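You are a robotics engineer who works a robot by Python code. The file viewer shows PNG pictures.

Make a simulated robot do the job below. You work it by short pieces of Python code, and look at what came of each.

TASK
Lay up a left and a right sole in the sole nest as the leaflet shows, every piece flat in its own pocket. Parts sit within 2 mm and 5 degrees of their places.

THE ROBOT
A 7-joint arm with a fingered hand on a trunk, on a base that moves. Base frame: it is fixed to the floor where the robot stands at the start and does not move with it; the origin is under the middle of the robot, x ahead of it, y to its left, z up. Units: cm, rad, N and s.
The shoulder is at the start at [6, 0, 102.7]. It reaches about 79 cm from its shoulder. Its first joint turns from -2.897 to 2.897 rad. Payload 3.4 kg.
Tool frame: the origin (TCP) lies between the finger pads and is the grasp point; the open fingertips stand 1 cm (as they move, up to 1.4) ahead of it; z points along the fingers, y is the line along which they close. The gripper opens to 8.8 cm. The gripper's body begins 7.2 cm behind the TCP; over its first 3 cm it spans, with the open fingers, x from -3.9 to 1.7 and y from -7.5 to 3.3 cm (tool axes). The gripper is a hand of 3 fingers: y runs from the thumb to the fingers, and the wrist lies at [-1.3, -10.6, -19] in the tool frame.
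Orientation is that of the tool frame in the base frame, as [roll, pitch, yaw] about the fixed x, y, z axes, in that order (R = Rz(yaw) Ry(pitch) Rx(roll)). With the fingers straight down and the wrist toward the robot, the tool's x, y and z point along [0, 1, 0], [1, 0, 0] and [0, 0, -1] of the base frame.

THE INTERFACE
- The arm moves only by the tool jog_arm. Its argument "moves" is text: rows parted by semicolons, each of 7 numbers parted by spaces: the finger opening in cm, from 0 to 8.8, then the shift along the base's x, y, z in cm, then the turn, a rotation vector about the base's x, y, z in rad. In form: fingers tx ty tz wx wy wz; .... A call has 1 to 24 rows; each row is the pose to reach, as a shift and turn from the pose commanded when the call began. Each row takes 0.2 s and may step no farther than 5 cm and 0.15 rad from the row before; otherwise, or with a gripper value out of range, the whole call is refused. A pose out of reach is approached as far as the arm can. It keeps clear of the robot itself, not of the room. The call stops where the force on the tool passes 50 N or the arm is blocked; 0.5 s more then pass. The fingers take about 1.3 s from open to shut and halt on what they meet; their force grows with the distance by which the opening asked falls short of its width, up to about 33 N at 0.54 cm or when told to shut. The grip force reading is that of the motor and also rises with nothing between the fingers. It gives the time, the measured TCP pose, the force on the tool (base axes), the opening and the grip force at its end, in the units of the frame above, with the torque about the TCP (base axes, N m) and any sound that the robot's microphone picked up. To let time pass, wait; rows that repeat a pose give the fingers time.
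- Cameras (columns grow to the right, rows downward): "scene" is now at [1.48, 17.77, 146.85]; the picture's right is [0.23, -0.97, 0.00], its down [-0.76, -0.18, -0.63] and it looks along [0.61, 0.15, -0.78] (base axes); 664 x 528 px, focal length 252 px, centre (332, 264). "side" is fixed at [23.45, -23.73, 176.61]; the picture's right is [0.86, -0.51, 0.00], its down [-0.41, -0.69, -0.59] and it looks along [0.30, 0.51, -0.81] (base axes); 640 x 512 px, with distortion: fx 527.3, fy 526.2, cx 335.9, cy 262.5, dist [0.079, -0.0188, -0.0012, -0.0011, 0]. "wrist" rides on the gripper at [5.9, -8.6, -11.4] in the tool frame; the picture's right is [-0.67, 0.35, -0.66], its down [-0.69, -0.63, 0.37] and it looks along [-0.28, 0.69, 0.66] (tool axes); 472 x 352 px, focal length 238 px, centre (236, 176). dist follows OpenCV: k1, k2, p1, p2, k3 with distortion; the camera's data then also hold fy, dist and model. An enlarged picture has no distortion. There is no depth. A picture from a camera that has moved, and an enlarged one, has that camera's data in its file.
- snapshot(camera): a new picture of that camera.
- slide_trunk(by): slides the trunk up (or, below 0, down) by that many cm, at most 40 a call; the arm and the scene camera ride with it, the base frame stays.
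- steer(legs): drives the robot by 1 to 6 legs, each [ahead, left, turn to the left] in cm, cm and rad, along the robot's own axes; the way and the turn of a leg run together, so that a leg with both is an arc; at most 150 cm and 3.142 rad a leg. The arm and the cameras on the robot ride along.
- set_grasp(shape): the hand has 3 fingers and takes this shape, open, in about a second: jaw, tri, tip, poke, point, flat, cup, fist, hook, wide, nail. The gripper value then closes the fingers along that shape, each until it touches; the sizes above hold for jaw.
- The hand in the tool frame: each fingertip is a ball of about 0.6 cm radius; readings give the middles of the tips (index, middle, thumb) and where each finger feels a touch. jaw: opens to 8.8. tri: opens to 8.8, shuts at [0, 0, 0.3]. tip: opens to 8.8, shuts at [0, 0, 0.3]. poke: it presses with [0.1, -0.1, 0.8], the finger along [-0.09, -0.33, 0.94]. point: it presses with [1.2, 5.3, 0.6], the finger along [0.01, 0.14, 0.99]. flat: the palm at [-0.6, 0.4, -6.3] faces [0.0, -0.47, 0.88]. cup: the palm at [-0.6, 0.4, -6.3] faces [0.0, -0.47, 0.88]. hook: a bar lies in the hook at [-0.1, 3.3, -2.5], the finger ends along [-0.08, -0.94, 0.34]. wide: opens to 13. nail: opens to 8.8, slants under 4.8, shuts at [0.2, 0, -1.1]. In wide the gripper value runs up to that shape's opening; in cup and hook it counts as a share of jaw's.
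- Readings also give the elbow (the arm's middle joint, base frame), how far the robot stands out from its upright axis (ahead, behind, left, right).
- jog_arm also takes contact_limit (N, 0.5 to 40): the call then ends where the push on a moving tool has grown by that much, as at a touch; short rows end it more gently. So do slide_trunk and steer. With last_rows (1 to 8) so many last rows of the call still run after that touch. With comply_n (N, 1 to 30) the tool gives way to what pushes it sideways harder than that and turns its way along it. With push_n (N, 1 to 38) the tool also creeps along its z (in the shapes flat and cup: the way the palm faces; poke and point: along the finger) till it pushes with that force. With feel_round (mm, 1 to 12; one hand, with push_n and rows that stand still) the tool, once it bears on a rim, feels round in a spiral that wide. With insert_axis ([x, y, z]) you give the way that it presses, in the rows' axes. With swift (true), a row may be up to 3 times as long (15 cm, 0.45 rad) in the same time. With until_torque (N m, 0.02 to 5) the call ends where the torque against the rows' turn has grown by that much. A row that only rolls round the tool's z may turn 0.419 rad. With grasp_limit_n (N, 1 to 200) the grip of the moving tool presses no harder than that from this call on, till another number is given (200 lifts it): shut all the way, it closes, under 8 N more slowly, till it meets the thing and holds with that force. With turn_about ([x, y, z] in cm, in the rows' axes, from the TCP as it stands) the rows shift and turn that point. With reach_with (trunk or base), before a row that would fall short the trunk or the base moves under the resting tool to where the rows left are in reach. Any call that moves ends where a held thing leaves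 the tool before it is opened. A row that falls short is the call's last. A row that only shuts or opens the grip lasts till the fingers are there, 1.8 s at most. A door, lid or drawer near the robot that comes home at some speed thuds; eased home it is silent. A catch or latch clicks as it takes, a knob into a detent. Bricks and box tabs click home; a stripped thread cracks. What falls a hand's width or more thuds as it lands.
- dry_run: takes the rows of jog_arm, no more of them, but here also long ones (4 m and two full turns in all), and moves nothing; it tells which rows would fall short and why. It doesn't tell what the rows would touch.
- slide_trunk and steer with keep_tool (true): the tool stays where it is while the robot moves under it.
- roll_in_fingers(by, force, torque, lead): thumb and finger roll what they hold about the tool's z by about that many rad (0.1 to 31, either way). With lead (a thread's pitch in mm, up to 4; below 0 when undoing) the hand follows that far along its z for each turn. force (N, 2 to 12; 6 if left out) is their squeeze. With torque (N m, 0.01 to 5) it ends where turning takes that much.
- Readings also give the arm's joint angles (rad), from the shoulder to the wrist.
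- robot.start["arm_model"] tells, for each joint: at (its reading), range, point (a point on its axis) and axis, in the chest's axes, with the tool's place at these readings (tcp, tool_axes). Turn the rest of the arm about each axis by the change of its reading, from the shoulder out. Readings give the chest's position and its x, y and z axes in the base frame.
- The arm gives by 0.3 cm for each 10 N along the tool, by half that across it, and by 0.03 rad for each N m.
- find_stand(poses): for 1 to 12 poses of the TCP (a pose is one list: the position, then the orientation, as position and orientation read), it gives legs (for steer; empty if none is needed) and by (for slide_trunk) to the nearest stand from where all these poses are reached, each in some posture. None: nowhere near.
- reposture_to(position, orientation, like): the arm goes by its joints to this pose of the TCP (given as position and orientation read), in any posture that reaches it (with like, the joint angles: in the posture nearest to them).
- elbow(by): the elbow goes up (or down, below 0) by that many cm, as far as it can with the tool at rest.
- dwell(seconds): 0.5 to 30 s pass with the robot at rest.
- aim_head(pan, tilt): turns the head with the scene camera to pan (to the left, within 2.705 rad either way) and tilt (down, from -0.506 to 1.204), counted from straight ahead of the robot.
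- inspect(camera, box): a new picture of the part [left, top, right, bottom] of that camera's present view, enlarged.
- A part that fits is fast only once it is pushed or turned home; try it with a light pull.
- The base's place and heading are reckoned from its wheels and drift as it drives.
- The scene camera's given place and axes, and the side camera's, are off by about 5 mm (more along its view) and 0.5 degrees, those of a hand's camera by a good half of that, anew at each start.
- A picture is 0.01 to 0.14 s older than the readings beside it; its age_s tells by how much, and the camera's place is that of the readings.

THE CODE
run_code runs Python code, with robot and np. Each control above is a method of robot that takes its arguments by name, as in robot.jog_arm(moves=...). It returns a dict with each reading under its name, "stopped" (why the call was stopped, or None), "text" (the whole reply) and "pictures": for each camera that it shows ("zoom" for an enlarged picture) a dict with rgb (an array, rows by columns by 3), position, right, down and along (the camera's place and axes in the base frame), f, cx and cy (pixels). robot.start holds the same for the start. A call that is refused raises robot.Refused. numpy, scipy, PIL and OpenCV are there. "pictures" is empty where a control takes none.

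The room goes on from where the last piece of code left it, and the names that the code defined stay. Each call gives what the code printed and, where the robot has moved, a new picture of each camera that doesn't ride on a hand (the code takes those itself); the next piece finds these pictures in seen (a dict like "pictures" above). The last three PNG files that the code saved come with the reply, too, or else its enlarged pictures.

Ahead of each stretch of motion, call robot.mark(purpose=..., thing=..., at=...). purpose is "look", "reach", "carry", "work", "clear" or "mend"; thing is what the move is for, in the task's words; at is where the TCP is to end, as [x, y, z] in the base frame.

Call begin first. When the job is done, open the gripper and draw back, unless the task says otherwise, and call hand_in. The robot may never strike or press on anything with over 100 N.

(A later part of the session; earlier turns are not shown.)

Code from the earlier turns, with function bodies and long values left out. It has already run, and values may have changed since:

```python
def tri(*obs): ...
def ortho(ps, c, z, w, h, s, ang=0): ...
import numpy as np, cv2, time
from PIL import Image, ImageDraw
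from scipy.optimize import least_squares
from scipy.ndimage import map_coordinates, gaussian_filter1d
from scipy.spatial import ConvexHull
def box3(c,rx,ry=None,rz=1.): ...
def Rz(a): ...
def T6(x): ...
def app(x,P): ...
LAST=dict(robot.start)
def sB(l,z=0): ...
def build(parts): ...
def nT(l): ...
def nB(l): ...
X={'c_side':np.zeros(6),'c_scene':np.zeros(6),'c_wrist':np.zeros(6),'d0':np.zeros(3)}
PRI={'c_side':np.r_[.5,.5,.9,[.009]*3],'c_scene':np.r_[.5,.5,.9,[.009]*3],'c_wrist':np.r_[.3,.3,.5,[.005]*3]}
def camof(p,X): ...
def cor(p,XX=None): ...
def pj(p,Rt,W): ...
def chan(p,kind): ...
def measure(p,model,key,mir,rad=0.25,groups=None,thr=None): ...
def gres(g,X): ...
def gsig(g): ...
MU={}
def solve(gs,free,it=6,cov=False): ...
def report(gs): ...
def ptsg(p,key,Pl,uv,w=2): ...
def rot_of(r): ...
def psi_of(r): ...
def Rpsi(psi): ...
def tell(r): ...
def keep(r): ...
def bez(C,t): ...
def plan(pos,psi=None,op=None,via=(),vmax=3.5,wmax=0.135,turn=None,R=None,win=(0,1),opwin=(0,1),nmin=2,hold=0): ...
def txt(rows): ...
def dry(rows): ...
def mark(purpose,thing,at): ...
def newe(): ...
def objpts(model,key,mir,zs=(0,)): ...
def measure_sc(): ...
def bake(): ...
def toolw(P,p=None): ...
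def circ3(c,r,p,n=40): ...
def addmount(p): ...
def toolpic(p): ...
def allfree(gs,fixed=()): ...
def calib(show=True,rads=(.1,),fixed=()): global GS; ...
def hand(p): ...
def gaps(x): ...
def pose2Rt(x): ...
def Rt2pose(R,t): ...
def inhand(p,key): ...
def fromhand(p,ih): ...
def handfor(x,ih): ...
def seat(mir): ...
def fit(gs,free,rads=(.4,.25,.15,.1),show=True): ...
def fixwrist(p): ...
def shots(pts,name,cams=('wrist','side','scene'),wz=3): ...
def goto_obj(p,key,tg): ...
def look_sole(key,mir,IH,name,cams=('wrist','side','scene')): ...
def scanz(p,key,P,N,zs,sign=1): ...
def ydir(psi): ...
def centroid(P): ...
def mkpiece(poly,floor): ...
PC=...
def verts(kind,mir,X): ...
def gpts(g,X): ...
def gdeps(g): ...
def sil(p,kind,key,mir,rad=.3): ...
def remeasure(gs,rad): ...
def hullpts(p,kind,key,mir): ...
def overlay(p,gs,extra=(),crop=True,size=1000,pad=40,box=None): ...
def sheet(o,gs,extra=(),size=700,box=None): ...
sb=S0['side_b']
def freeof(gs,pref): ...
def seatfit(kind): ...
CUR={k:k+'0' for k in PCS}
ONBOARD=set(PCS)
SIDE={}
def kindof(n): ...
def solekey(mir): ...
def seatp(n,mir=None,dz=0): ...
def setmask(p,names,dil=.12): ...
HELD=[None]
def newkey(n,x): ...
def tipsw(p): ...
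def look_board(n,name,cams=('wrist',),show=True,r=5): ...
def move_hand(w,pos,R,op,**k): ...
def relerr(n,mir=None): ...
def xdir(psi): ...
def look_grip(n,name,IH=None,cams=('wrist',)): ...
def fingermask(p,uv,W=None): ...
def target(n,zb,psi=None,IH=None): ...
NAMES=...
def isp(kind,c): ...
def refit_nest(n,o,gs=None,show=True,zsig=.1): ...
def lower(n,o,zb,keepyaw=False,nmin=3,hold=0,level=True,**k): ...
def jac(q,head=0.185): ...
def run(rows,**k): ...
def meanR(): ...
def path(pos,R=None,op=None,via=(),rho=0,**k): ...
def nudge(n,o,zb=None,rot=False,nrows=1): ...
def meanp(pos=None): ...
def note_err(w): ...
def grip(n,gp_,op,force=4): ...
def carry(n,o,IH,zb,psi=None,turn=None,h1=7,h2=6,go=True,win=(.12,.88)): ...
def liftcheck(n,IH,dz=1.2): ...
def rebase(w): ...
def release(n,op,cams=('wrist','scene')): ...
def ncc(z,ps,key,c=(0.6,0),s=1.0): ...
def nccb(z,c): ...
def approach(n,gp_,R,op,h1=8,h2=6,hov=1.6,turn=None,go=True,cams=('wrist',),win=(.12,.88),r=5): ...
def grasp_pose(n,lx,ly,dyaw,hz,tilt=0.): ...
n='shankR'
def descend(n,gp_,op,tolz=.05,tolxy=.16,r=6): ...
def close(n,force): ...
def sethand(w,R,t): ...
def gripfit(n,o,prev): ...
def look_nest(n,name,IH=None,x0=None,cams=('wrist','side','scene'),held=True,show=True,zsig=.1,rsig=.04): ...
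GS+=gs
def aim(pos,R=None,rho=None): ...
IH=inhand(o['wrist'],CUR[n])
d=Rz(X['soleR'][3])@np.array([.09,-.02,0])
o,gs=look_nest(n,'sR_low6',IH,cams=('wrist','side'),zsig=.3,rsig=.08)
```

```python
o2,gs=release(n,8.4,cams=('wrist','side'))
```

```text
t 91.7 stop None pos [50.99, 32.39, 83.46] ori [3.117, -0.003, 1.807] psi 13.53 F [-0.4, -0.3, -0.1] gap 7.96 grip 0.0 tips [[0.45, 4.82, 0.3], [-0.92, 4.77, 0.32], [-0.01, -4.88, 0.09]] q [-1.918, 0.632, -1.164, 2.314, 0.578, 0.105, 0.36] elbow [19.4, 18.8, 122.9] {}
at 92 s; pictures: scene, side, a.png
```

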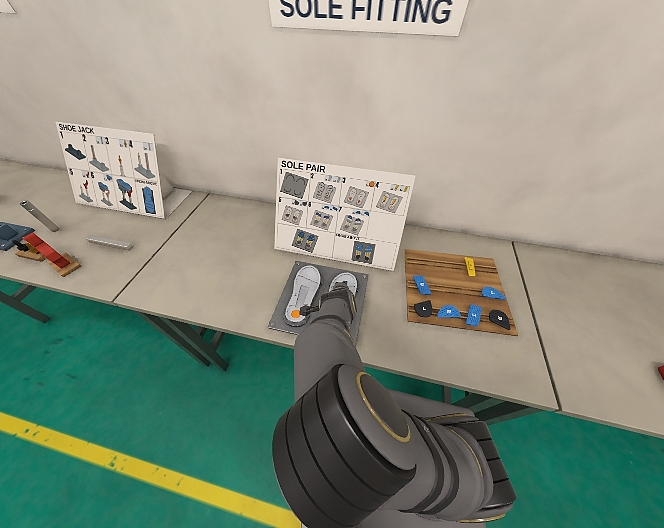

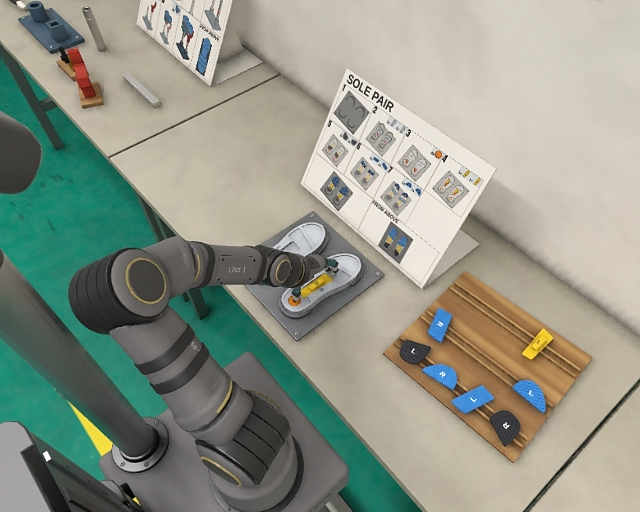

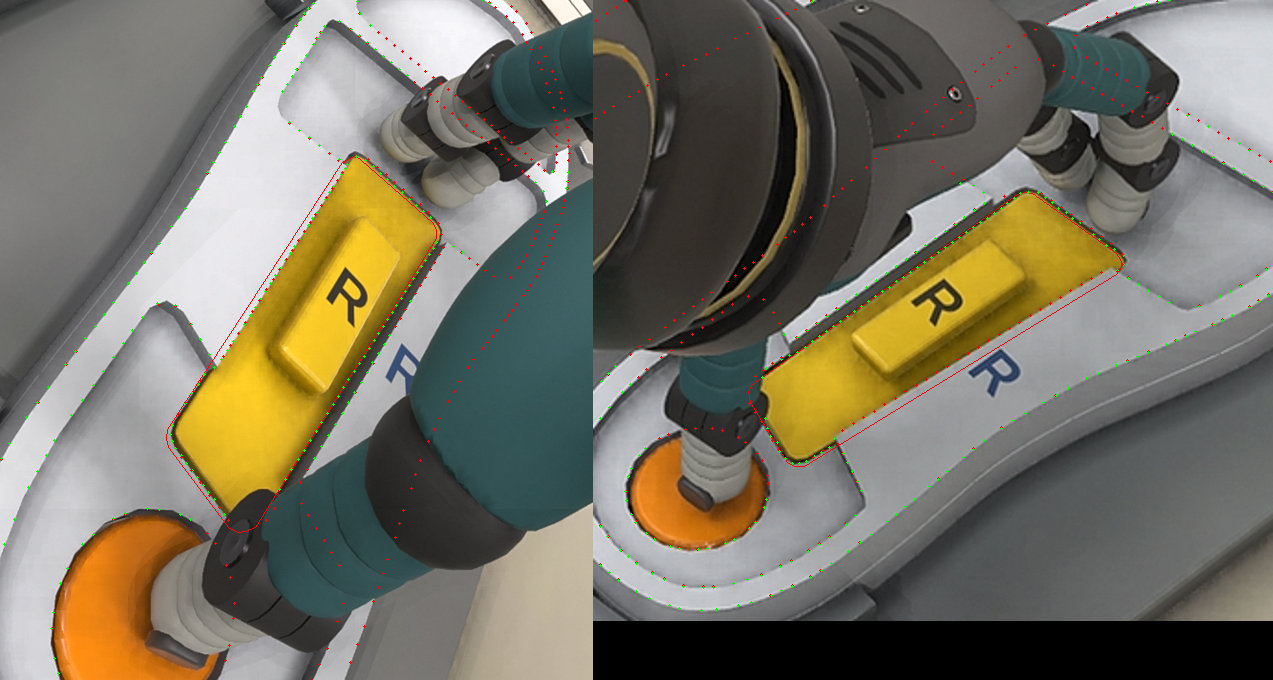

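```python
GS+=gs
n='shankL';gp_,Rg=grasp_pose(n,-.12,-.24,-3,.33,-.0145)
o,gs=approach(n,gp_,Rg,8.8,hov=2.0,r=6,h1=9)
lib=r'''
def siltop(p,kind,key,mir,rad):
    """only the silhouette points that lie on the top edge"""
    g=sil(p,kind,key,mir,rad)
    if g is None: return None
    V=verts(kind,mir,X);t=X['s_'+kind][1];k=(V[g['ab'][:,0],2]>t/2)&(V[g['ab'][:,1],2]>t/2)
    for f in('ab','f','uv','n','sc'): g[f]=g[f][k]
    return g
TOPZ=dict(shank=.85,toe=.58,ball=.58,heel=.58)
def texfit(n,ps,x0):
    """pose of a piece from its top texture, against the start picture"""
    kind,mir=kindof(n);V=verts(kind,mir,X)[:len(PC[kind]['poly'])]
    if kind=='shank':
        P=np.array([[x,y,.85] for x in np.arange(-.6,.6,.02) for y in np.arange(-.5,.5,.02)])
    else:
        h=ConvexHull(V[:,:2]).equations;P=np.array([[x,y,TOPZ[kind]] for x in np.arange(-4,4,.04) for y in np.arange(-4,4,.04)]);P=P[(P[:,:2]@h[:,:2].T+h[:,2]).max(1)<-.15]
    def val(p,x,s):
        k='g%d'%s
        if k not in p: p[k]=cv2.GaussianBlur(p['rgb'].astype(np.float32)[...,0],(0,0),s*.01*p['f']/np.linalg.norm(x[:3]-p['position']))
        v=map_coordinates(p[k],(pj(p,camof(p,X),app(x,P))-.5).T[::-1],order=1,mode='nearest');return (v-v.mean())/v.std()
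    out=[]
    for p in ps:
        x=np.array(x0,float)
        for s in(8,3):
            ref=val(sb,X[n+'0'],s);r=least_squares(lambda d:val(p,x+np.r_[d[0],d[1],0,d[2],np.zeros(len(x)-4)],s)-ref,np.zeros(3),x_scale=[1,1,.3],diff_step=None,loss='soft_l1');x[[0,1,3]]+=r.x
        out.append((x,1-np.mean(r.fun**2)/2))
    return out
def check(n,o,show=True):
    kind,mir=kindof(n);key=newkey(n,np.r_[seatp(n),0,0]);PRI[key]=np.array([9.,9,9,.001 if kind=='disc' else 9,.1,.1]);MU[key]=X[key].copy();gs=[]
    for rad in(.3,.2,.1):
        gs=[siltop(p,kind,key,mir,rad) for p in o.values()];gs=[g for g in gs if g is not None and len(g['uv'])>8]
        if kind!='disc':
            for p,(x,q) in zip(o.values(),texfit(n,o.values(),X[key])):
                if q>.75:
                    Pl=np.array([[0,0,TOPZ[kind]-.03*(kind!='shank')]]);g=ptsg(p,key,np.repeat(Pl,12,0),np.repeat(pj(p,camof(p,X),app(x,Pl)),12,0),w=1);g['scaled']=False;gs.append(g)
        sd=solve(gs,{key:None})
    if show: print(n,[(g['p']['cam'],len(g['uv'])) for g in gs],'sd',sd[key])
    relerr(n);return [g for g in gs if 'ab' in g]
def survey(name,cams=('side','scene'),wz=3):
    o=shots(np.vstack([objpts('sole',solekey(m),m) for m in(0,1)]),name,cams,wz=wz)
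    for p in o.values(): p['usemask']=True;setmask(p,list(SIDE))
    gs=[measure(p,'sole',solekey(q),q,.25) for p in o.values() for q in(0,1)];gs=[g for g in gs if g is not None and len(g['uv'])>40]
    gs+=[g for g in[measure(p,'nest','nest',q,.12) for p in o.values() for q in(0,1)] if g is not None and len(g['uv'])>20]
    fr={p['e']:None for p in o.values() if 'e' in p};fr.update({g['key']:[0,1,3] for g in gs if g['model']=='sole'})
    gs=fit(gs,fr,rads=(.25,.15,.08),show=False);print('soles vs seats',X['soleL']-seat(1),X['soleR']-seat(0));return o,gs
'''
exec(lib)
os_,g_=survey('after_sR');g2=check('shankR',os_);sheet(os_,g2,size=700,box=box3(seatp('shankR')[:3],5)).save('b.png')
```

```text
17 rows
every row is in reach
fingertips at the last pose, as now bent (base frame): [[87.7, -0.6, 83.5], [87.9, -2.0, 83.5], [78.2, -2.4, 83.5]]
t 96.3 stop None pos [83.03, -1.9, 83.5] ori [3.127, -0.003, 1.709] psi 7.92 F [1.0, 0.0, 0.7] gap 8.7 grip 0.1 tips [[0.51, 4.58, 0.33], [-0.89, 4.94, 0.3], [-0.03, -4.97, 0.07]] q [0.288, 0.813, -0.093, 1.398, 0.719, 0.372, -0.885] elbow [46.27, 0.91, 117.97] {}
wrist shankL_hover shankL0 m 74 mad mm 0.04 mean -0.01
e76 [-0.026  0.018 -0.003  0.     0.     0.   ] [0.014 0.009 0.023 0.001 0.001 0.001]
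hand [82.99  -1.954 83.522] reading-hand [ 0.04   0.054 -0.022] tips z above piece bottom [1.902 1.934 2.025]
landing error [-0.043 -0.089 -0.18 ] rot [0.002 0.001 0.002]
soles vs seats [ 0.036 -0.022  1.161  0.013] [ 0.043 -0.044  1.172 -0.009]
shankR [('side', 55), ('scene', 53), ('side', 24), ('scene', 24)] sd [0.014 0.015 0.029 0.004 0.012 0.007]
shankR vs seat: toe 0.173 left 0.108 up -0.201 cm, yaw -0.88 deg, tilt [ 1.5 -1.4] deg, min gap -0.104, bottom vs sole top -0.95..-0.69
at 96 s; pictures: scene, side, a.png, b.png
```

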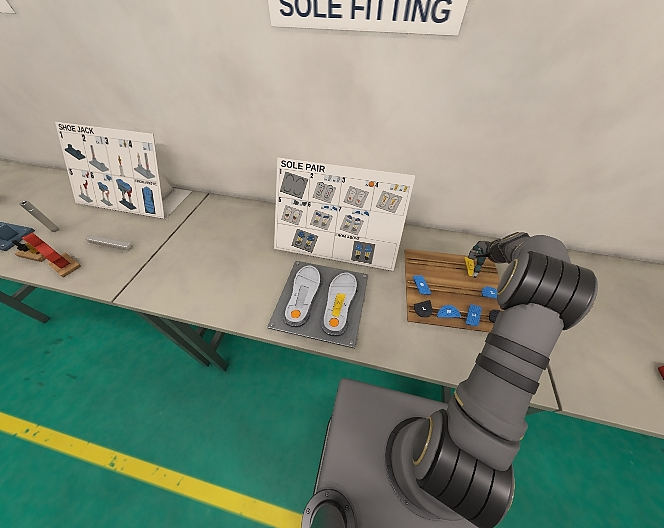

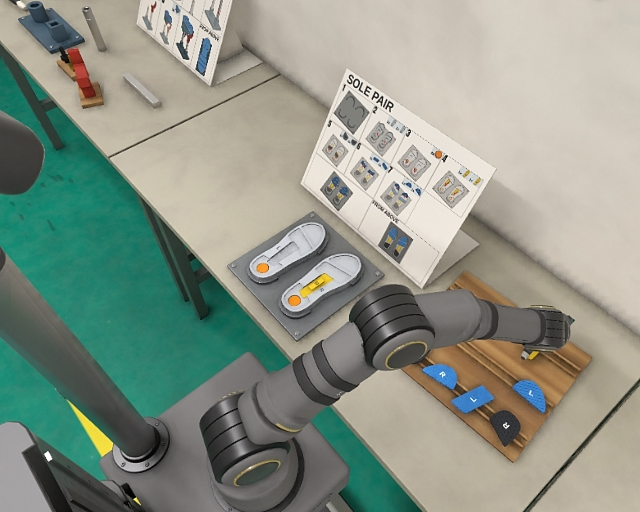

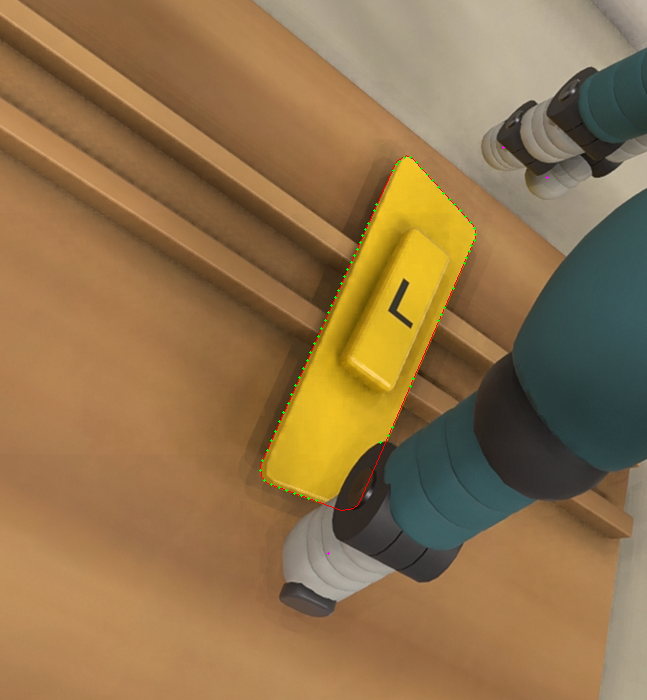

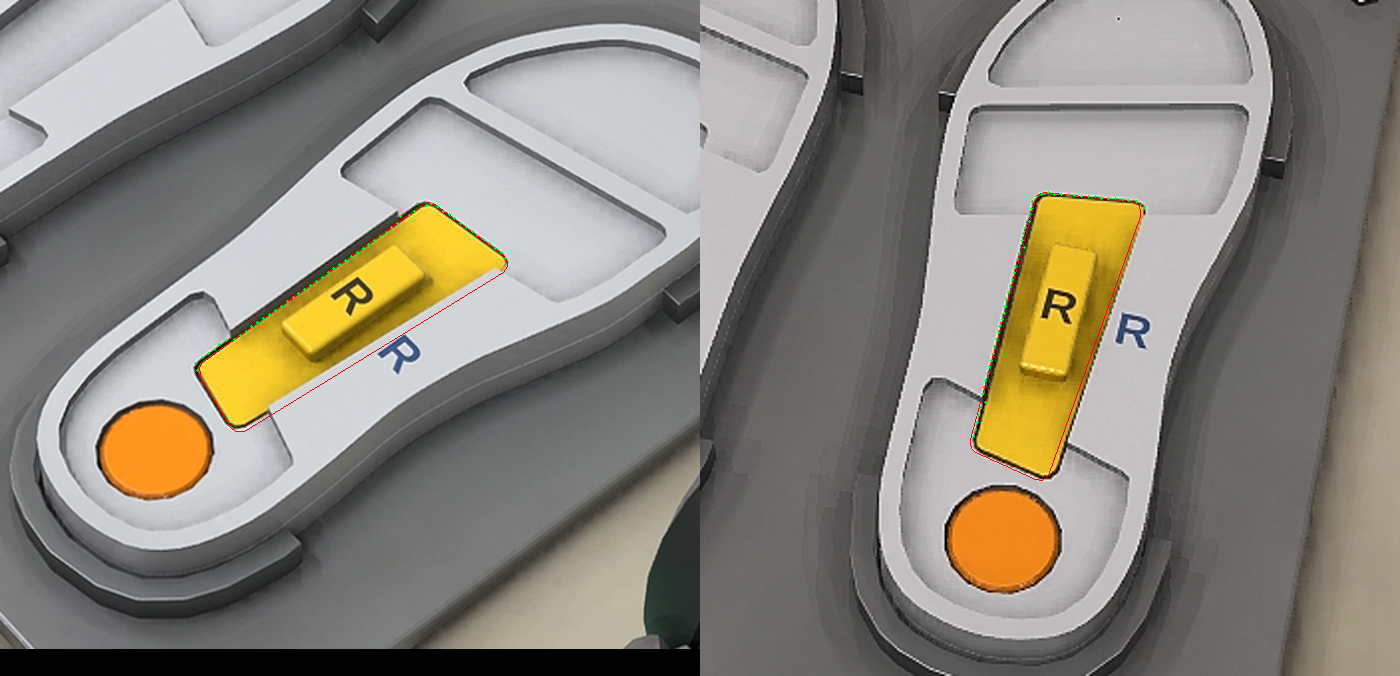

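```python
def letterz(n,o):
    kind,mir=kindof(n);x0=np.r_[seatp(n),0,0];res=texfit(n,o.values(),x0);P=np.array([[0,0,TOPZ[kind]]]);obs=[]
    for p,(x,q) in zip(o.values(),res):
        print('  ',p['cam'],'q %.2f'%q,'offset',Rz(x0[3]).T@(x[:3]-x0[:3]),'yaw %.2f'%np.degrees(x[3]-x0[3]))
        if q>.7: obs.append((cor(p),*pj(p,camof(p,X),app(x,P))[0]))
    if len(obs)>1:
        W,r=tri(*obs);print(n,'middle vs seat (toe,left,up)',Rz(x0[3]).T@(W-app(x0,P)[0]),r)
    return res
res=letterz('shankR',os_)
x0=np.r_[seatp('shankR'),0,0]
Image.fromarray(np.hstack([ortho(cor(p),x0[:2],x0[2]+.85,4,9,80,x0[3]) for p in os_.values()]+[ortho(cor(sb),X['shankR0'][:2],X['shankR0'][2]+.85,4,9,80,X['shankR0'][3])])).save('a.png')
```

```text
side q 1.00 offset [ 0.054 -0.017  0.   ] yaw -0.45
   scene q 1.00 offset [ 0.057 -0.017  0.   ] yaw -0.47
shankR middle vs seat (toe,left,up) [ 0.046 -0.021  0.01 ] [0.005, 0.005]
at 96 s; pictures: a.png
```

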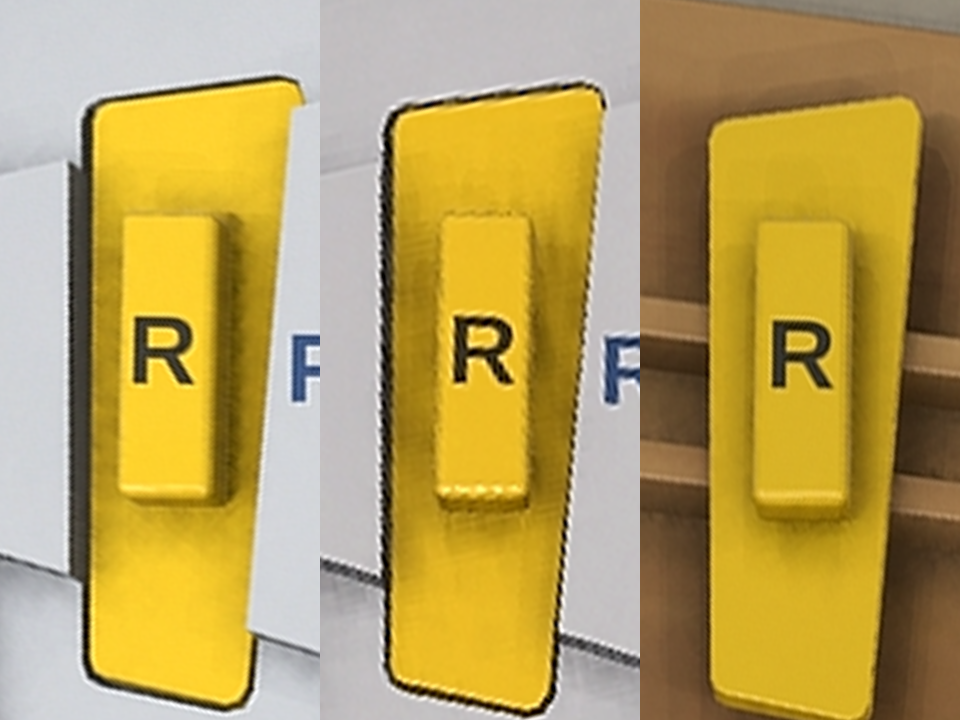

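```python
CUR['shankR']=newkey('shankR',np.r_[res[0][0]])
def close(n,force,prev):
    run([[0,0,0,0,0,0,0]]*2,grasp_limit_n=force)
    kind,m=kindof(n);o=shots(box3(X[CUR[n]][:3],5),n+'_grip',('wrist',),wz=4);w=o['wrist'];w['usemask']=True;ONBOARD.discard(n);HELD[0]=n
    sethand(w,*hand(prev));old=X[CUR[n]].copy();key=newkey(n,np.r_[old[:4],0,0])
    PRI[key]=np.array([99.,99,.02,99,.006,.006]);MU[key]=X[key].copy()
    gp=fit([sil(w,kind,key,m,.5)],{key:None},rads=(.5,.3,.15,.1));IH=inhand(w,key)
    print('moved',X[key][:4]-old[:4],'in hand',IH[1],'tips above bottom',tipsw(w)[:,2]-X[key][2],'touch above bottom',[None if t is None else round(float((hand(w)[0].apply(t)+hand(w)[1])[2]-X[key][2]),2) for t in LAST.get('touch',[])])
    sheet(o,gp,[tipsw(w)],size=800,box=box3(X[key][:3],3.8)).save('a.png');return o,gp,IH
o,e,ok=descend(n,gp_,8.8)
if ok: o,gs,IH=close(n,6,o['wrist'])
```

```text
t 97.5 stop None pos [82.99, -1.71, 81.9] ori [3.127, -0.003, 1.709] psi 7.92 F [-0.5, -0.6, -0.9] gap 8.7 grip 0.1 tips [[0.51, 4.58, 0.33], [-0.89, 4.94, 0.3], [-0.03, -4.97, 0.07]] q [0.307, 0.85, -0.059, 1.396, 0.731, 0.333, -0.915] elbow [46.78, 0.55, 117.44] {}
hand [82.999 -1.803 81.755] reading-hand [-0.009  0.093  0.145] tips z above piece bottom [0.135 0.166 0.259]
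landing error [-0.052  0.023 -0.025] rot [0.003 0.001 0.002]
error at grasp pose [-0.033  0.062  0.053]
at 98 s; pictures: scene, side, a.png
```

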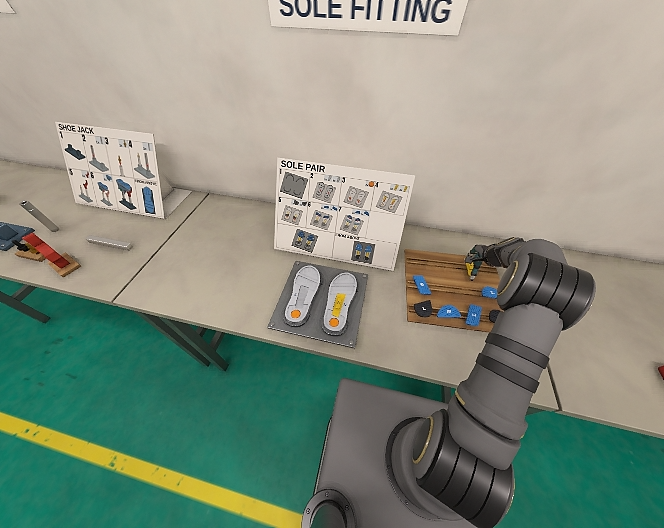

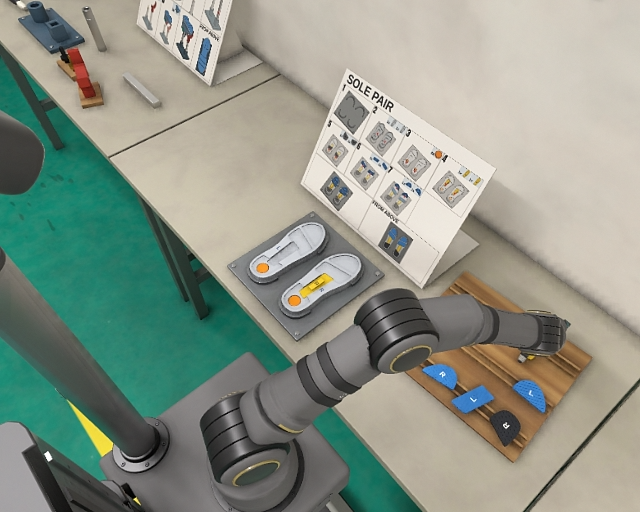

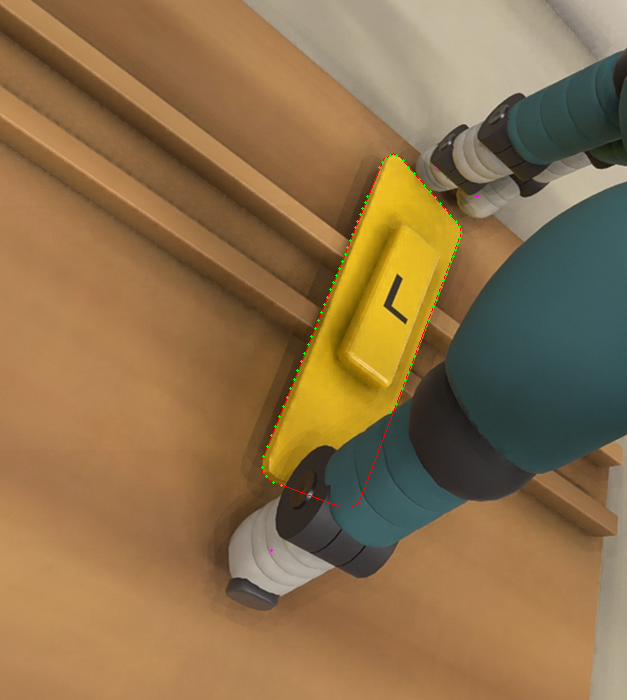

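```python
run([[8.8,0.01,-.03,-.09,0,0,0]])
o,gs=look_board(n,n+'_down2',r=6,show=False);note_err(o['wrist']);e=hand(o['wrist'])[1]-gp_;print(e)
if e[2]<.04 and np.linalg.norm(e[:2])<.2: o,gs,IH=close(n,6,o['wrist'])
```

```text
t 98.2 stop None pos [83.09, -1.86, 81.71] ori [3.127, -0.003, 1.709] psi 7.92 F [0.0, 0.4, 0.5] gap 8.7 grip 0.0 tips [[0.51, 4.58, 0.33], [-0.89, 4.94, 0.3], [-0.03, -4.97, 0.07]] q [0.311, 0.853, -0.058, 1.391, 0.731, 0.335, -0.916] elbow [46.47, 0.18, 117.17] {}
hand [83.07  -1.919 81.679] reading-hand [0.02  0.059 0.031] tips z above piece bottom [0.063 0.095 0.178]
landing error [ 0.015 -0.065 -0.008] rot [ 0.002 -0.     0.001]
[ 0.038 -0.054 -0.023]
t 99.5 stop None pos [83.09, -1.87, 81.7] ori [3.127, -0.003, 1.709] psi 7.92 F [0.4, -0.1, -0.1] gap 7.46 grip 6.3 tips [[0.58, 4.45, 0.37], [-1.03, 3.89, 0.28], [-0.04, -4.17, 0.22]] q [0.311, 0.855, -0.058, 1.391, 0.731, 0.335, -0.916] elbow [46.47, 0.18, 117.17] {'touch': [[0.48, 3.92, 0.19], None, [0.18, -3.75, 0.11]]}
wrist shankL_grip shankL_28 m 76 mad mm 0.05 mean -0.04
shankL_28 [83.207 -1.373 81.358  0.211 -0.004  0.003] [0.018 0.008 0.018 0.003 0.005 0.004]
moved [0.101 0.234 0.002 0.022] in hand [0.521 0.205 0.325] tips above bottom [0.019 0.097 0.038] touch above bottom [0.19, None, 0.15]
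at 99 s; pictures: scene, side, a.png
```

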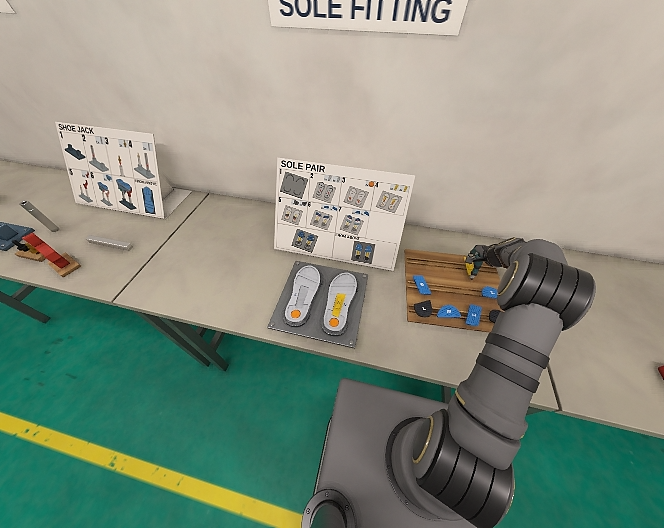

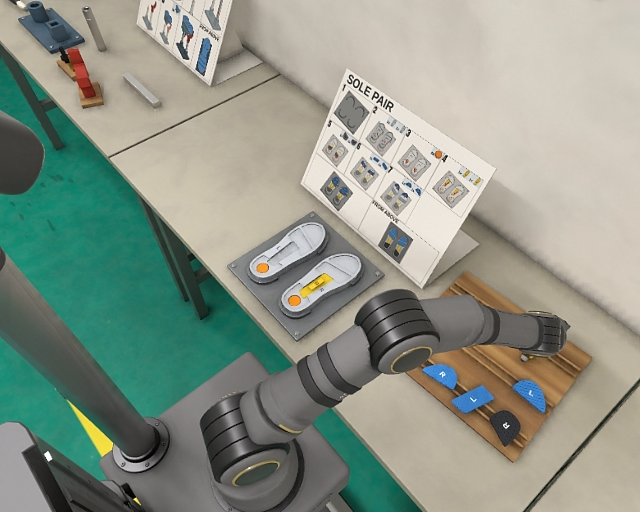

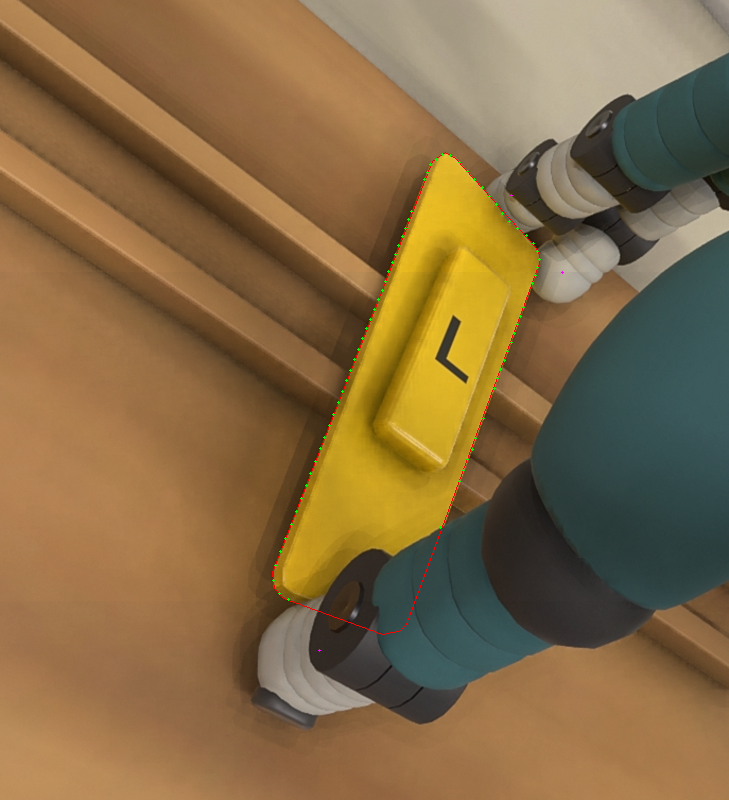

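```python
SIDE[n]=1
o,I2,k=liftcheck(n,IH)
```

```text
t 100.5 stop None pos [83.08, -1.75, 82.85] ori [3.127, -0.003, 1.709] psi 7.92 F [-0.4, 0.1, -0.8] gap 6.76 grip 5.7 tips [[0.58, 4.45, 0.37], [-0.97, 3.41, 0.34], [0.05, -3.98, 0.31]] q [0.295, 0.827, -0.08, 1.395, 0.719, 0.36, -0.89] elbow [45.97, 0.48, 117.76] {'touch': [[0.5, 4.1, 0.09], None, [0.13, -3.57, 0.07]]}
before refit wrist shankL_lift shankL_29 m 76 mad mm 0.07 mean -0.03
wrist shankL_lift shankL_29 m 78 mad mm 0.05 mean -0.02
shankL_29 [83.513 -1.234 82.615  0.215 -0.003 -0.006] [0.037 0.017 0.044 0.004 0.01  0.008]
in hand change [ 0.053  0.209 -0.034] [-0.493 -0.025 -0.217]
at 101 s; pictures: scene, side, b.png
```

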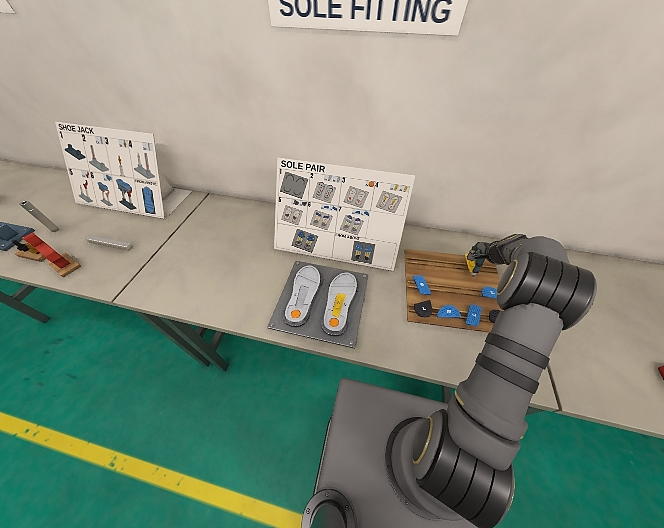

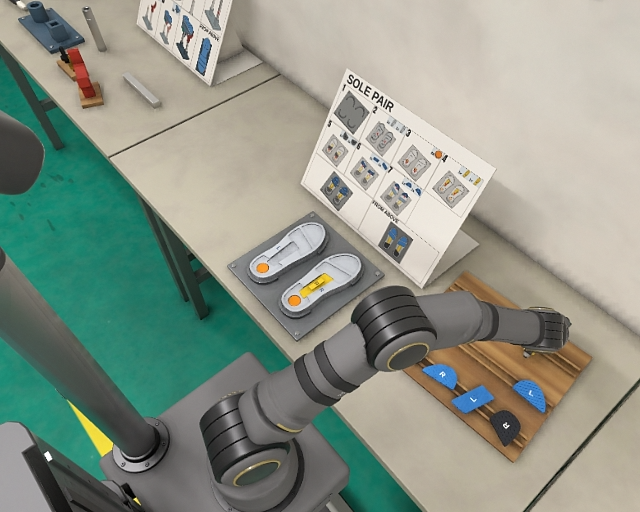

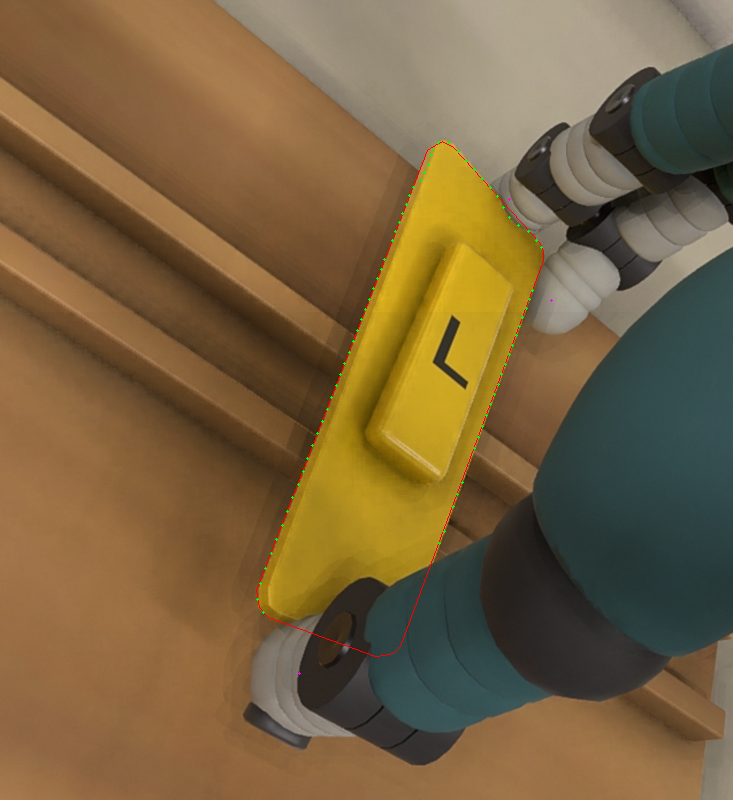

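```python
mark('mend',NAMES[n],np.array(LAST['position'])-[0,0,1.15])
run([[0,0,0,-z,0,0,0] for z in(.5,.95,1.17)])
run([[8.8,0,0,0,0,0,0]])
SIDE.pop(n);HELD[0]=None;ONBOARD.add(n)
o=shots(box3(X[CUR[n]][:3],6),'sL_down3',('wrist','side','scene'),wz=3.5);w=o['wrist'];w['usemask']=True
X['shankLb']=np.r_[X[CUR[n]][:2],X['shankL0'][2],X[CUR[n]][3]];CUR[n]='shankLb'
gs=[sil(p,kindof(k)[0],CUR[k],kindof(k)[1],.5) for p in o.values() for k in ONBOARD];gs=[g for g in gs if g is not None and len(g['uv'])>12]
gs=fit(gs,{'shankLb':[0,1,3],w['e']:None,o['scene']['e']:None},rads=(.5,.3,.15,.1));note_err(w)
gp_,Rg=grasp_pose(n,-.3,.2,0,.33,-.0145);print(gp_,hand(w)[1],inhand(w,'shankLb')[1])
sheet(o,gs,size=600,box=box3(X[CUR[n]][:3],4.5)).save('a.png')
```

```text
t 101.5 stop None pos [83.07, -1.78, 81.87] ori [3.127, -0.003, 1.709] psi 7.92 F [-0.6, -1.0, 0.1] gap 6.75 grip 6.3 tips [[0.32, 4.41, 0.28], [-0.97, 3.41, 0.34], [0.05, -3.98, 0.31]] q [0.312, 0.85, -0.054, 1.398, 0.728, 0.332, -0.915] elbow [46.29, 0.47, 117.32] {'touch': [[0.52, 3.98, 0.14], None, [0.1, -3.49, 0.06]]}
t 102.9 stop None pos [83.09, -1.77, 81.88] ori [3.127, -0.003, 1.709] psi 7.92 F [0.1, 0.7, 0.1] gap 8.71 grip 0.0 tips [[0.34, 4.52, 0.4], [-1.0, 5.01, 0.25], [0.02, -5.08, 0.08]] q [0.312, 0.85, -0.054, 1.398, 0.728, 0.332, -0.915] elbow [46.29, 0.47, 117.32] {}
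wrist sL_down3 shankLb m 81 mad mm 0.06 mean -0.03
side sL_down3 toeL0 m 41 mad mm 0.09 mean 0.08
scene sL_down3 toeL0 m 73 mad mm 0.08 mean 0.05
scene sL_down3 ballR0  72 mad mm 0.06 mean 0.06
scene sL_down3 heelL0 m 36 mad mm 0.04 mean -0.01
scene sL_down3 shankLb m 48 mad mm 0.12 mean -0.06
shankLb [83.24  -1.201 81.356  0.222] [0.032 0.018 0.002]
e82 [-0.05   0.009 -0.103  0.    -0.    -0.   ] [0.033 0.02  0.023 0.001 0.001 0.001]
e83 [ 0.013  0.011 -0.04   0.001 -0.     0.   ] [0.028 0.014 0.033 0.001 0.001 0.001]
landing error [ 0.003  0.023 -0.017] rot [0.003 0.001 0.002]
[82.903 -1.072 81.702] [83.06  -1.838 81.699] [0.605 0.261 0.349]
at 103 s; pictures: scene, side, a.png
```

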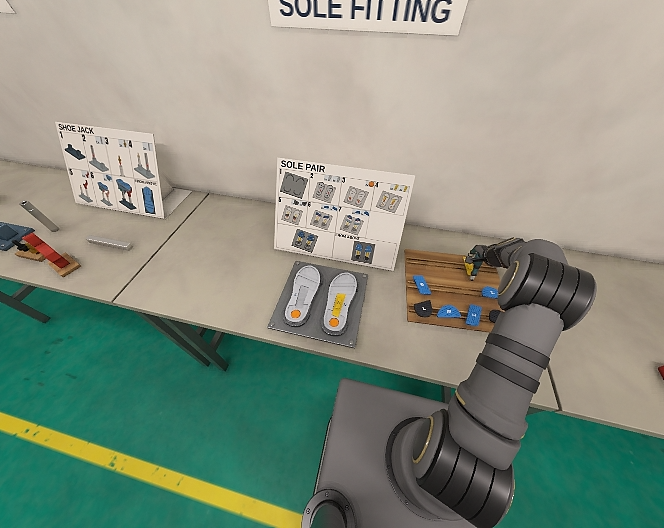

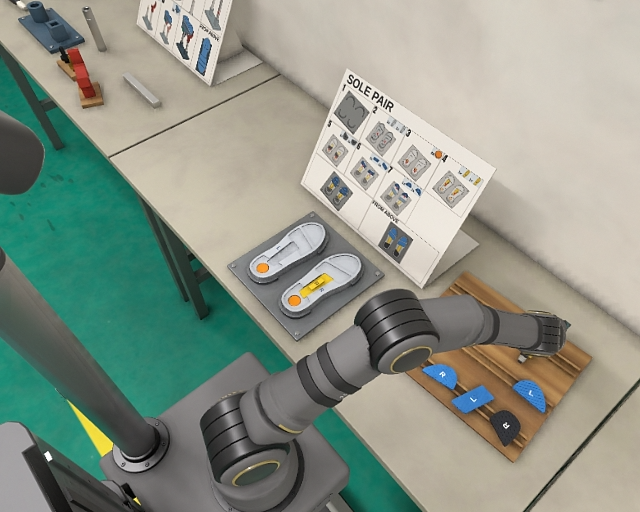

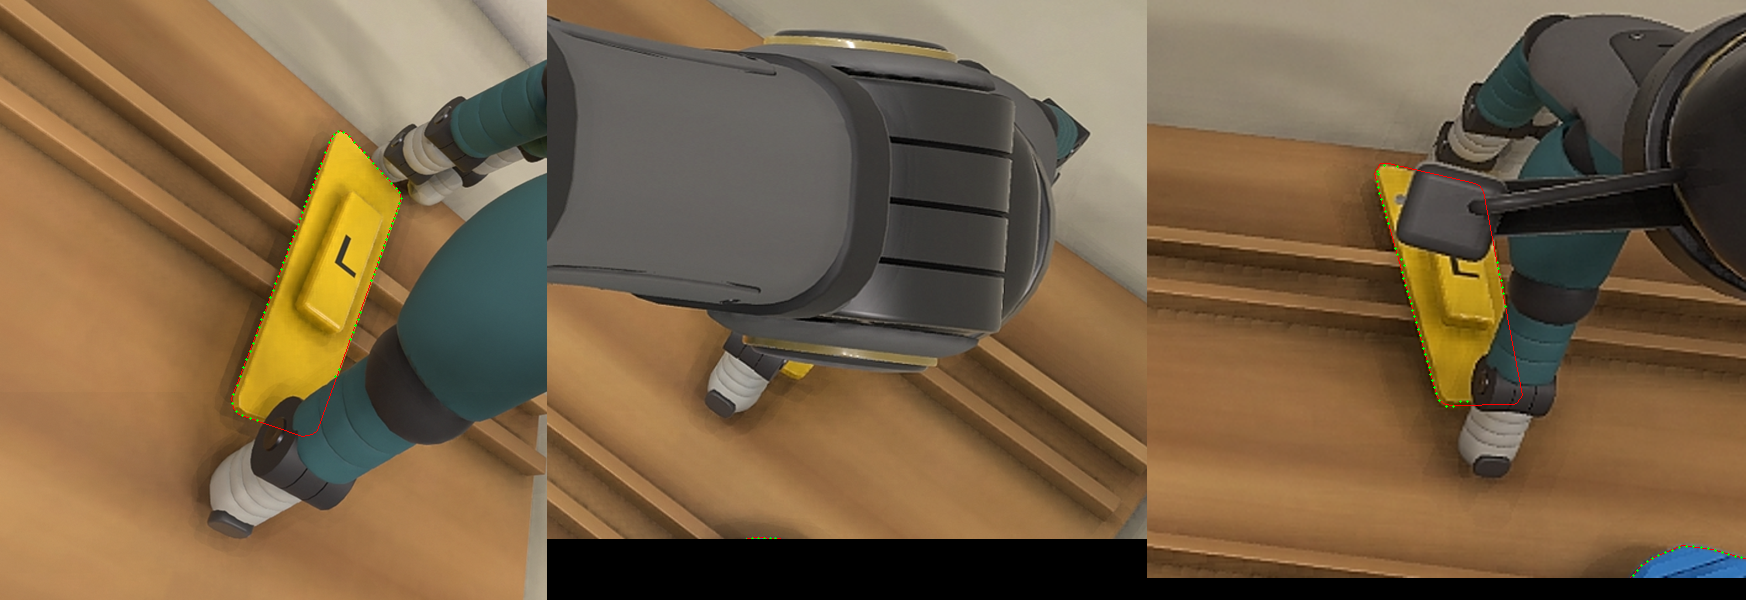

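```python
GS+=gs
gp_,Rg=grasp_pose(n,-.18,.2,0,.33,-.0145)
rows=path(gp_,Rg,8.45,vmax=.5,nmin=3,rho=1)
for r_ in rows: r_[0]=8.45
run(rows)
o,gs=look_board(n,n+'_down4',r=6,show=False);note_err(o['wrist']);e=hand(o['wrist'])[1]-gp_;print(e,inhand(o['wrist'],CUR[n])[1])
if -.1<e[2]<.06 and np.linalg.norm(e[:2])<.2:
    def close(n,force,prev,hold=3):
        run([[0,0,0,0,0,0,0]]*hold,grasp_limit_n=force)
        kind,m=kindof(n);o=shots(box3(X[CUR[n]][:3],5),n+'_grip',('wrist',),wz=4);w=o['wrist'];w['usemask']=True;ONBOARD.discard(n);HELD[0]=n
        sethand(w,*hand(prev));old=X[CUR[n]].copy();key=newkey(n,np.r_[old[:4],0,0])
        PRI[key]=np.array([99.,99,.02,99,.006,.006]);MU[key]=X[key].copy()
        gp=fit([sil(w,kind,key,m,.5)],{key:None},rads=(.5,.3,.15,.1));IH=inhand(w,key)
        print('moved',X[key][:4]-old[:4],'in hand',IH[1],'tips above bottom',tipsw(w)[:,2]-X[key][2],'touch above bottom',[None if t is None else round(float((hand(w)[0].apply(t)+hand(w)[1])[2]-X[key][2]),2) for t in LAST.get('touch',[])])
        sheet(o,gp,[tipsw(w)],size=800,box=box3(X[key][:3],3.8)).save('a.png');return o,gp,IH
    o,gs,IH=close(n,6,o['wrist'])
```

```text
t 104.1 stop None pos [83.05, -0.97, 81.94] ori [3.127, -0.001, 1.79] psi 12.56 F [0.0, -0.7, -1.3] gap 8.21 grip 0.1 tips [[0.52, 4.74, 0.35], [-0.94, 4.8, 0.35], [0.03, -4.93, 0.12]] q [0.347, 0.857, 0.0, 1.384, 0.719, 0.358, -0.993] elbow [46.61, -0.25, 117.12] {}
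hand [83.007 -1.01  81.738] reading-hand [0.043 0.04  0.202] tips z above piece bottom [0.103 0.102 0.188]
landing error [-0.021  0.024  0.01 ] rot [ 0.001 -0.    -0.003]
[-0.013  0.035  0.036] [-0.237  0.18   0.384]
t 105.4 stop None pos [83.05, -0.96, 81.92] ori [3.127, -0.001, 1.79] psi 12.56 F [0.5, 0.4, -0.8] gap 7.46 grip 5.7 tips [[0.46, 4.56, 0.3], [-0.9, 4.34, 0.26], [0.01, -4.25, 0.21]] q [0.349, 0.857, 0.0, 1.386, 0.719, 0.358, -0.995] elbow [46.61, -0.25, 117.12] {'touch': [[0.68, 4.04, 0.23], [-0.87, 3.75, 0.43], [0.09, -3.71, 0.11]]}
wrist shankL_grip shankL_30 m 70 mad mm 0.05 mean -0.04
shankL_30 [83.337 -1.093 81.363  0.22  -0.003 -0.   ] [0.03  0.009 0.019 0.004 0.005 0.005]
moved [ 0.097  0.108  0.007 -0.002] in hand [-0.152  0.298  0.379] tips above bottom [0.143 0.179 0.101] touch above bottom [0.21, -0.0, 0.21]
at 105 s; pictures: scene, side, a.png
```

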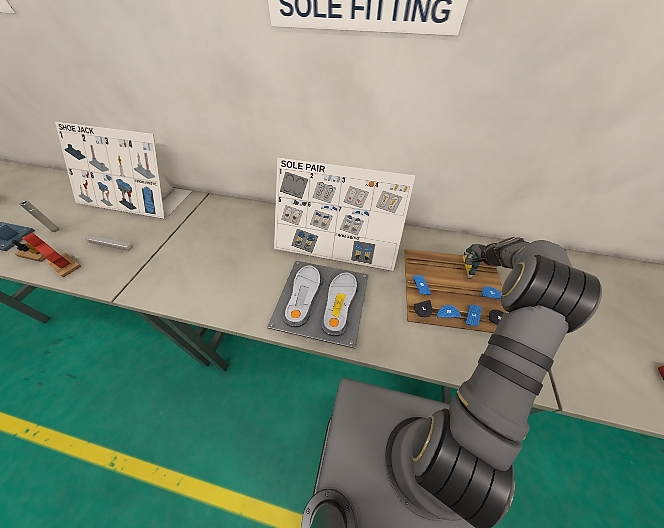

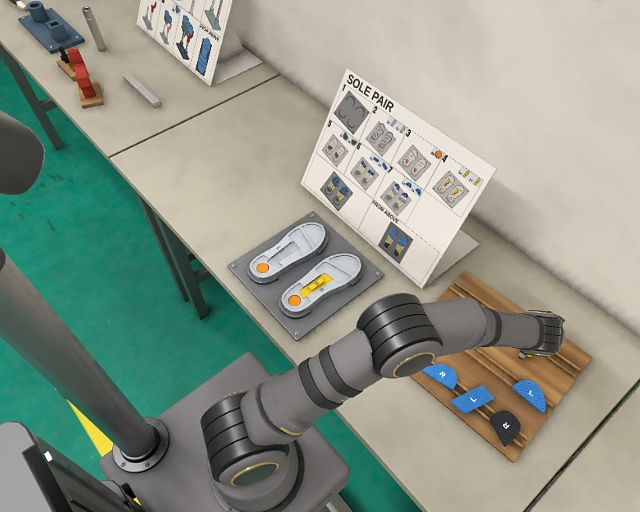

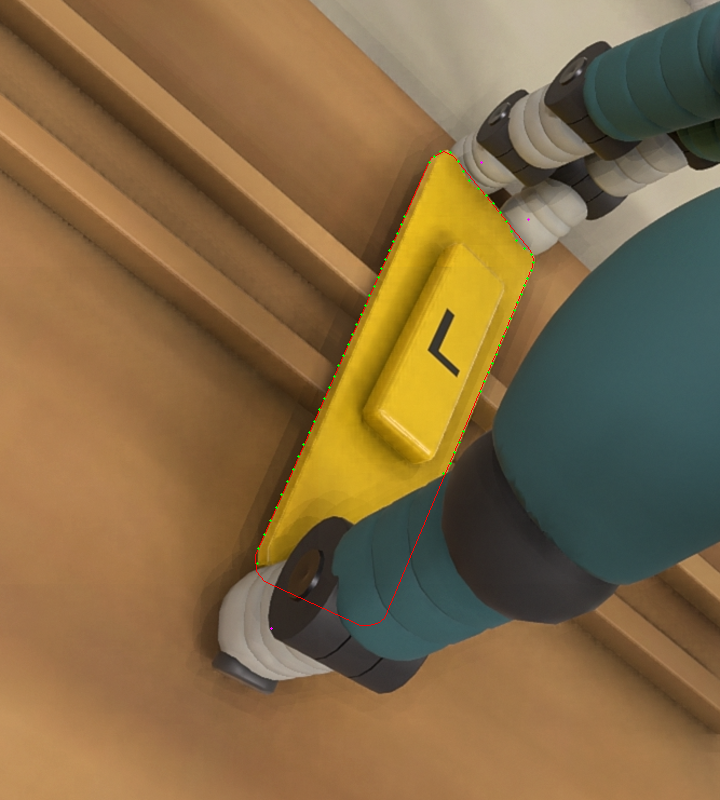

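```python
import inspect as _ins
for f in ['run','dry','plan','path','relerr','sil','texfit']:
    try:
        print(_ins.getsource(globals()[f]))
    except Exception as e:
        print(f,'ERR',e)
sheet(o,[],[tipsw(o['wrist'])],size=800,box=box3(X[CUR[n]][:3],5.2)).save('a.png')
print(seatp(n), X[CUR[n]], SIDE)
for k in PC: print(k,{a:b for a,b in PC[k].items() if a!='poly' and np.size(b)<12})
```

```text
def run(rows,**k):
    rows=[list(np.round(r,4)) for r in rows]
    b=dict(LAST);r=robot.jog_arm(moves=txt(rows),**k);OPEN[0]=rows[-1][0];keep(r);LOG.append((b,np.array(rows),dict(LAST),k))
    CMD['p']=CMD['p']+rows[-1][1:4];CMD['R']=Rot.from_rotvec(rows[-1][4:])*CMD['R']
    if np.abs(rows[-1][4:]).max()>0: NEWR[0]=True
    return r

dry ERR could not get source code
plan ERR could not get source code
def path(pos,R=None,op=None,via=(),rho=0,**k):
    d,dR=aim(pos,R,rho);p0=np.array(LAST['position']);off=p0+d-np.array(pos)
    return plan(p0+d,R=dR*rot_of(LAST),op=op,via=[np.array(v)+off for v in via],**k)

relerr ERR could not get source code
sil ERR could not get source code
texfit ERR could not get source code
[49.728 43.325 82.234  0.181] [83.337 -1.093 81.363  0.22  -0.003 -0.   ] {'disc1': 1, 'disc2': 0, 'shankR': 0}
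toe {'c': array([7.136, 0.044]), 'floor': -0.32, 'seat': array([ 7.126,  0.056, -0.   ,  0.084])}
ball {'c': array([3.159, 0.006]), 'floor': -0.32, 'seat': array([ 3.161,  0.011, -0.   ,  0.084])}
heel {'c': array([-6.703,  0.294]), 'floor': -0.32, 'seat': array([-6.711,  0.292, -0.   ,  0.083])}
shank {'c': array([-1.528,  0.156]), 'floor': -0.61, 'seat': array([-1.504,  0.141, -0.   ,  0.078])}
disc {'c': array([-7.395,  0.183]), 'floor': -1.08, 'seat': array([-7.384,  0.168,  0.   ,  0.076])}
at 105 s; pictures: a.png
```

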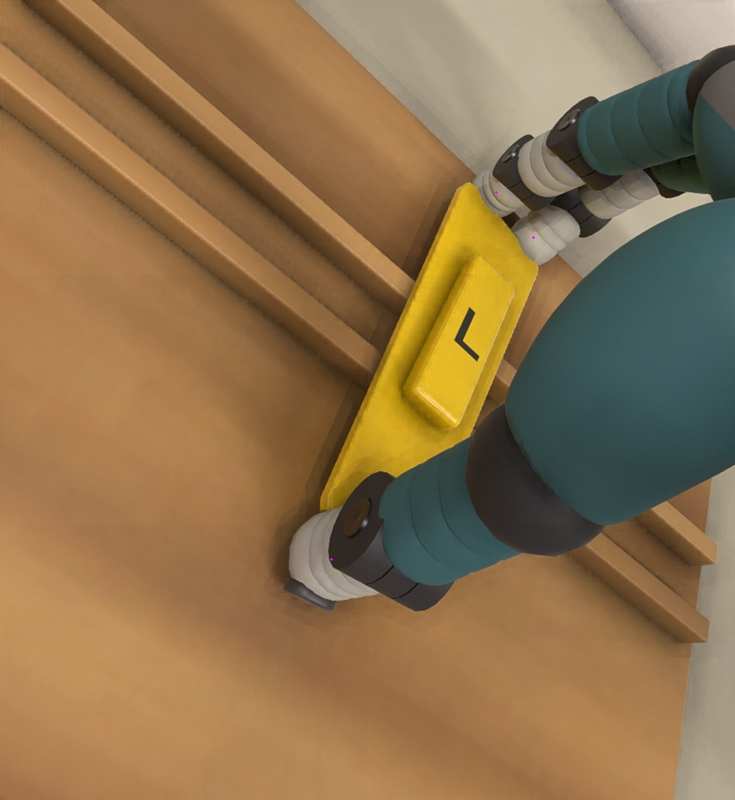

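```python
SIDE[n]=1
o,I2,k=liftcheck(n,IH,dz=1.5)
print(k,LAST['stopped'],LAST['finger_gap'],LAST['fingertips'],LAST['touch'])
```

```text
t 106.4 stop None pos [82.92, -1.02, 83.2] ori [3.127, -0.001, 1.79] psi 12.56 F [0.2, 0.0, -0.2] gap 7.53 grip 6.1 tips [[0.49, 4.47, 0.43], [-0.9, 4.14, 0.31], [0.01, -4.25, 0.21]] q [0.332, 0.826, -0.026, 1.384, 0.703, 0.391, -0.96] elbow [45.81, 0.34, 118.0] {'touch': [[0.68, 4.06, 0.28], [-0.9, 3.76, 0.29], [0.16, -3.79, 0.04]]}
before refit wrist shankL_lift shankL_31 m 75 mad mm 0.28 mean -0.13
wrist shankL_lift shankL_31 m 73 mad mm 0.05 mean -0.03
shankL_31 [83.297 -1.107 82.938  0.212 -0.038  0.009] [0.049 0.018 0.046 0.006 0.012 0.011]
in hand change [ 0.01  -0.034 -0.006] [ 0.973 -1.816  0.48 ]
73 None 7.53 [[0.49, 4.47, 0.43], [-0.9, 4.14, 0.31], [0.01, -4.25, 0.21]] [[0.68, 4.06, 0.28], [-0.9, 3.76, 0.29], [0.16, -3.79, 0.04]]
at 106 s; pictures: scene, side, b.png
```

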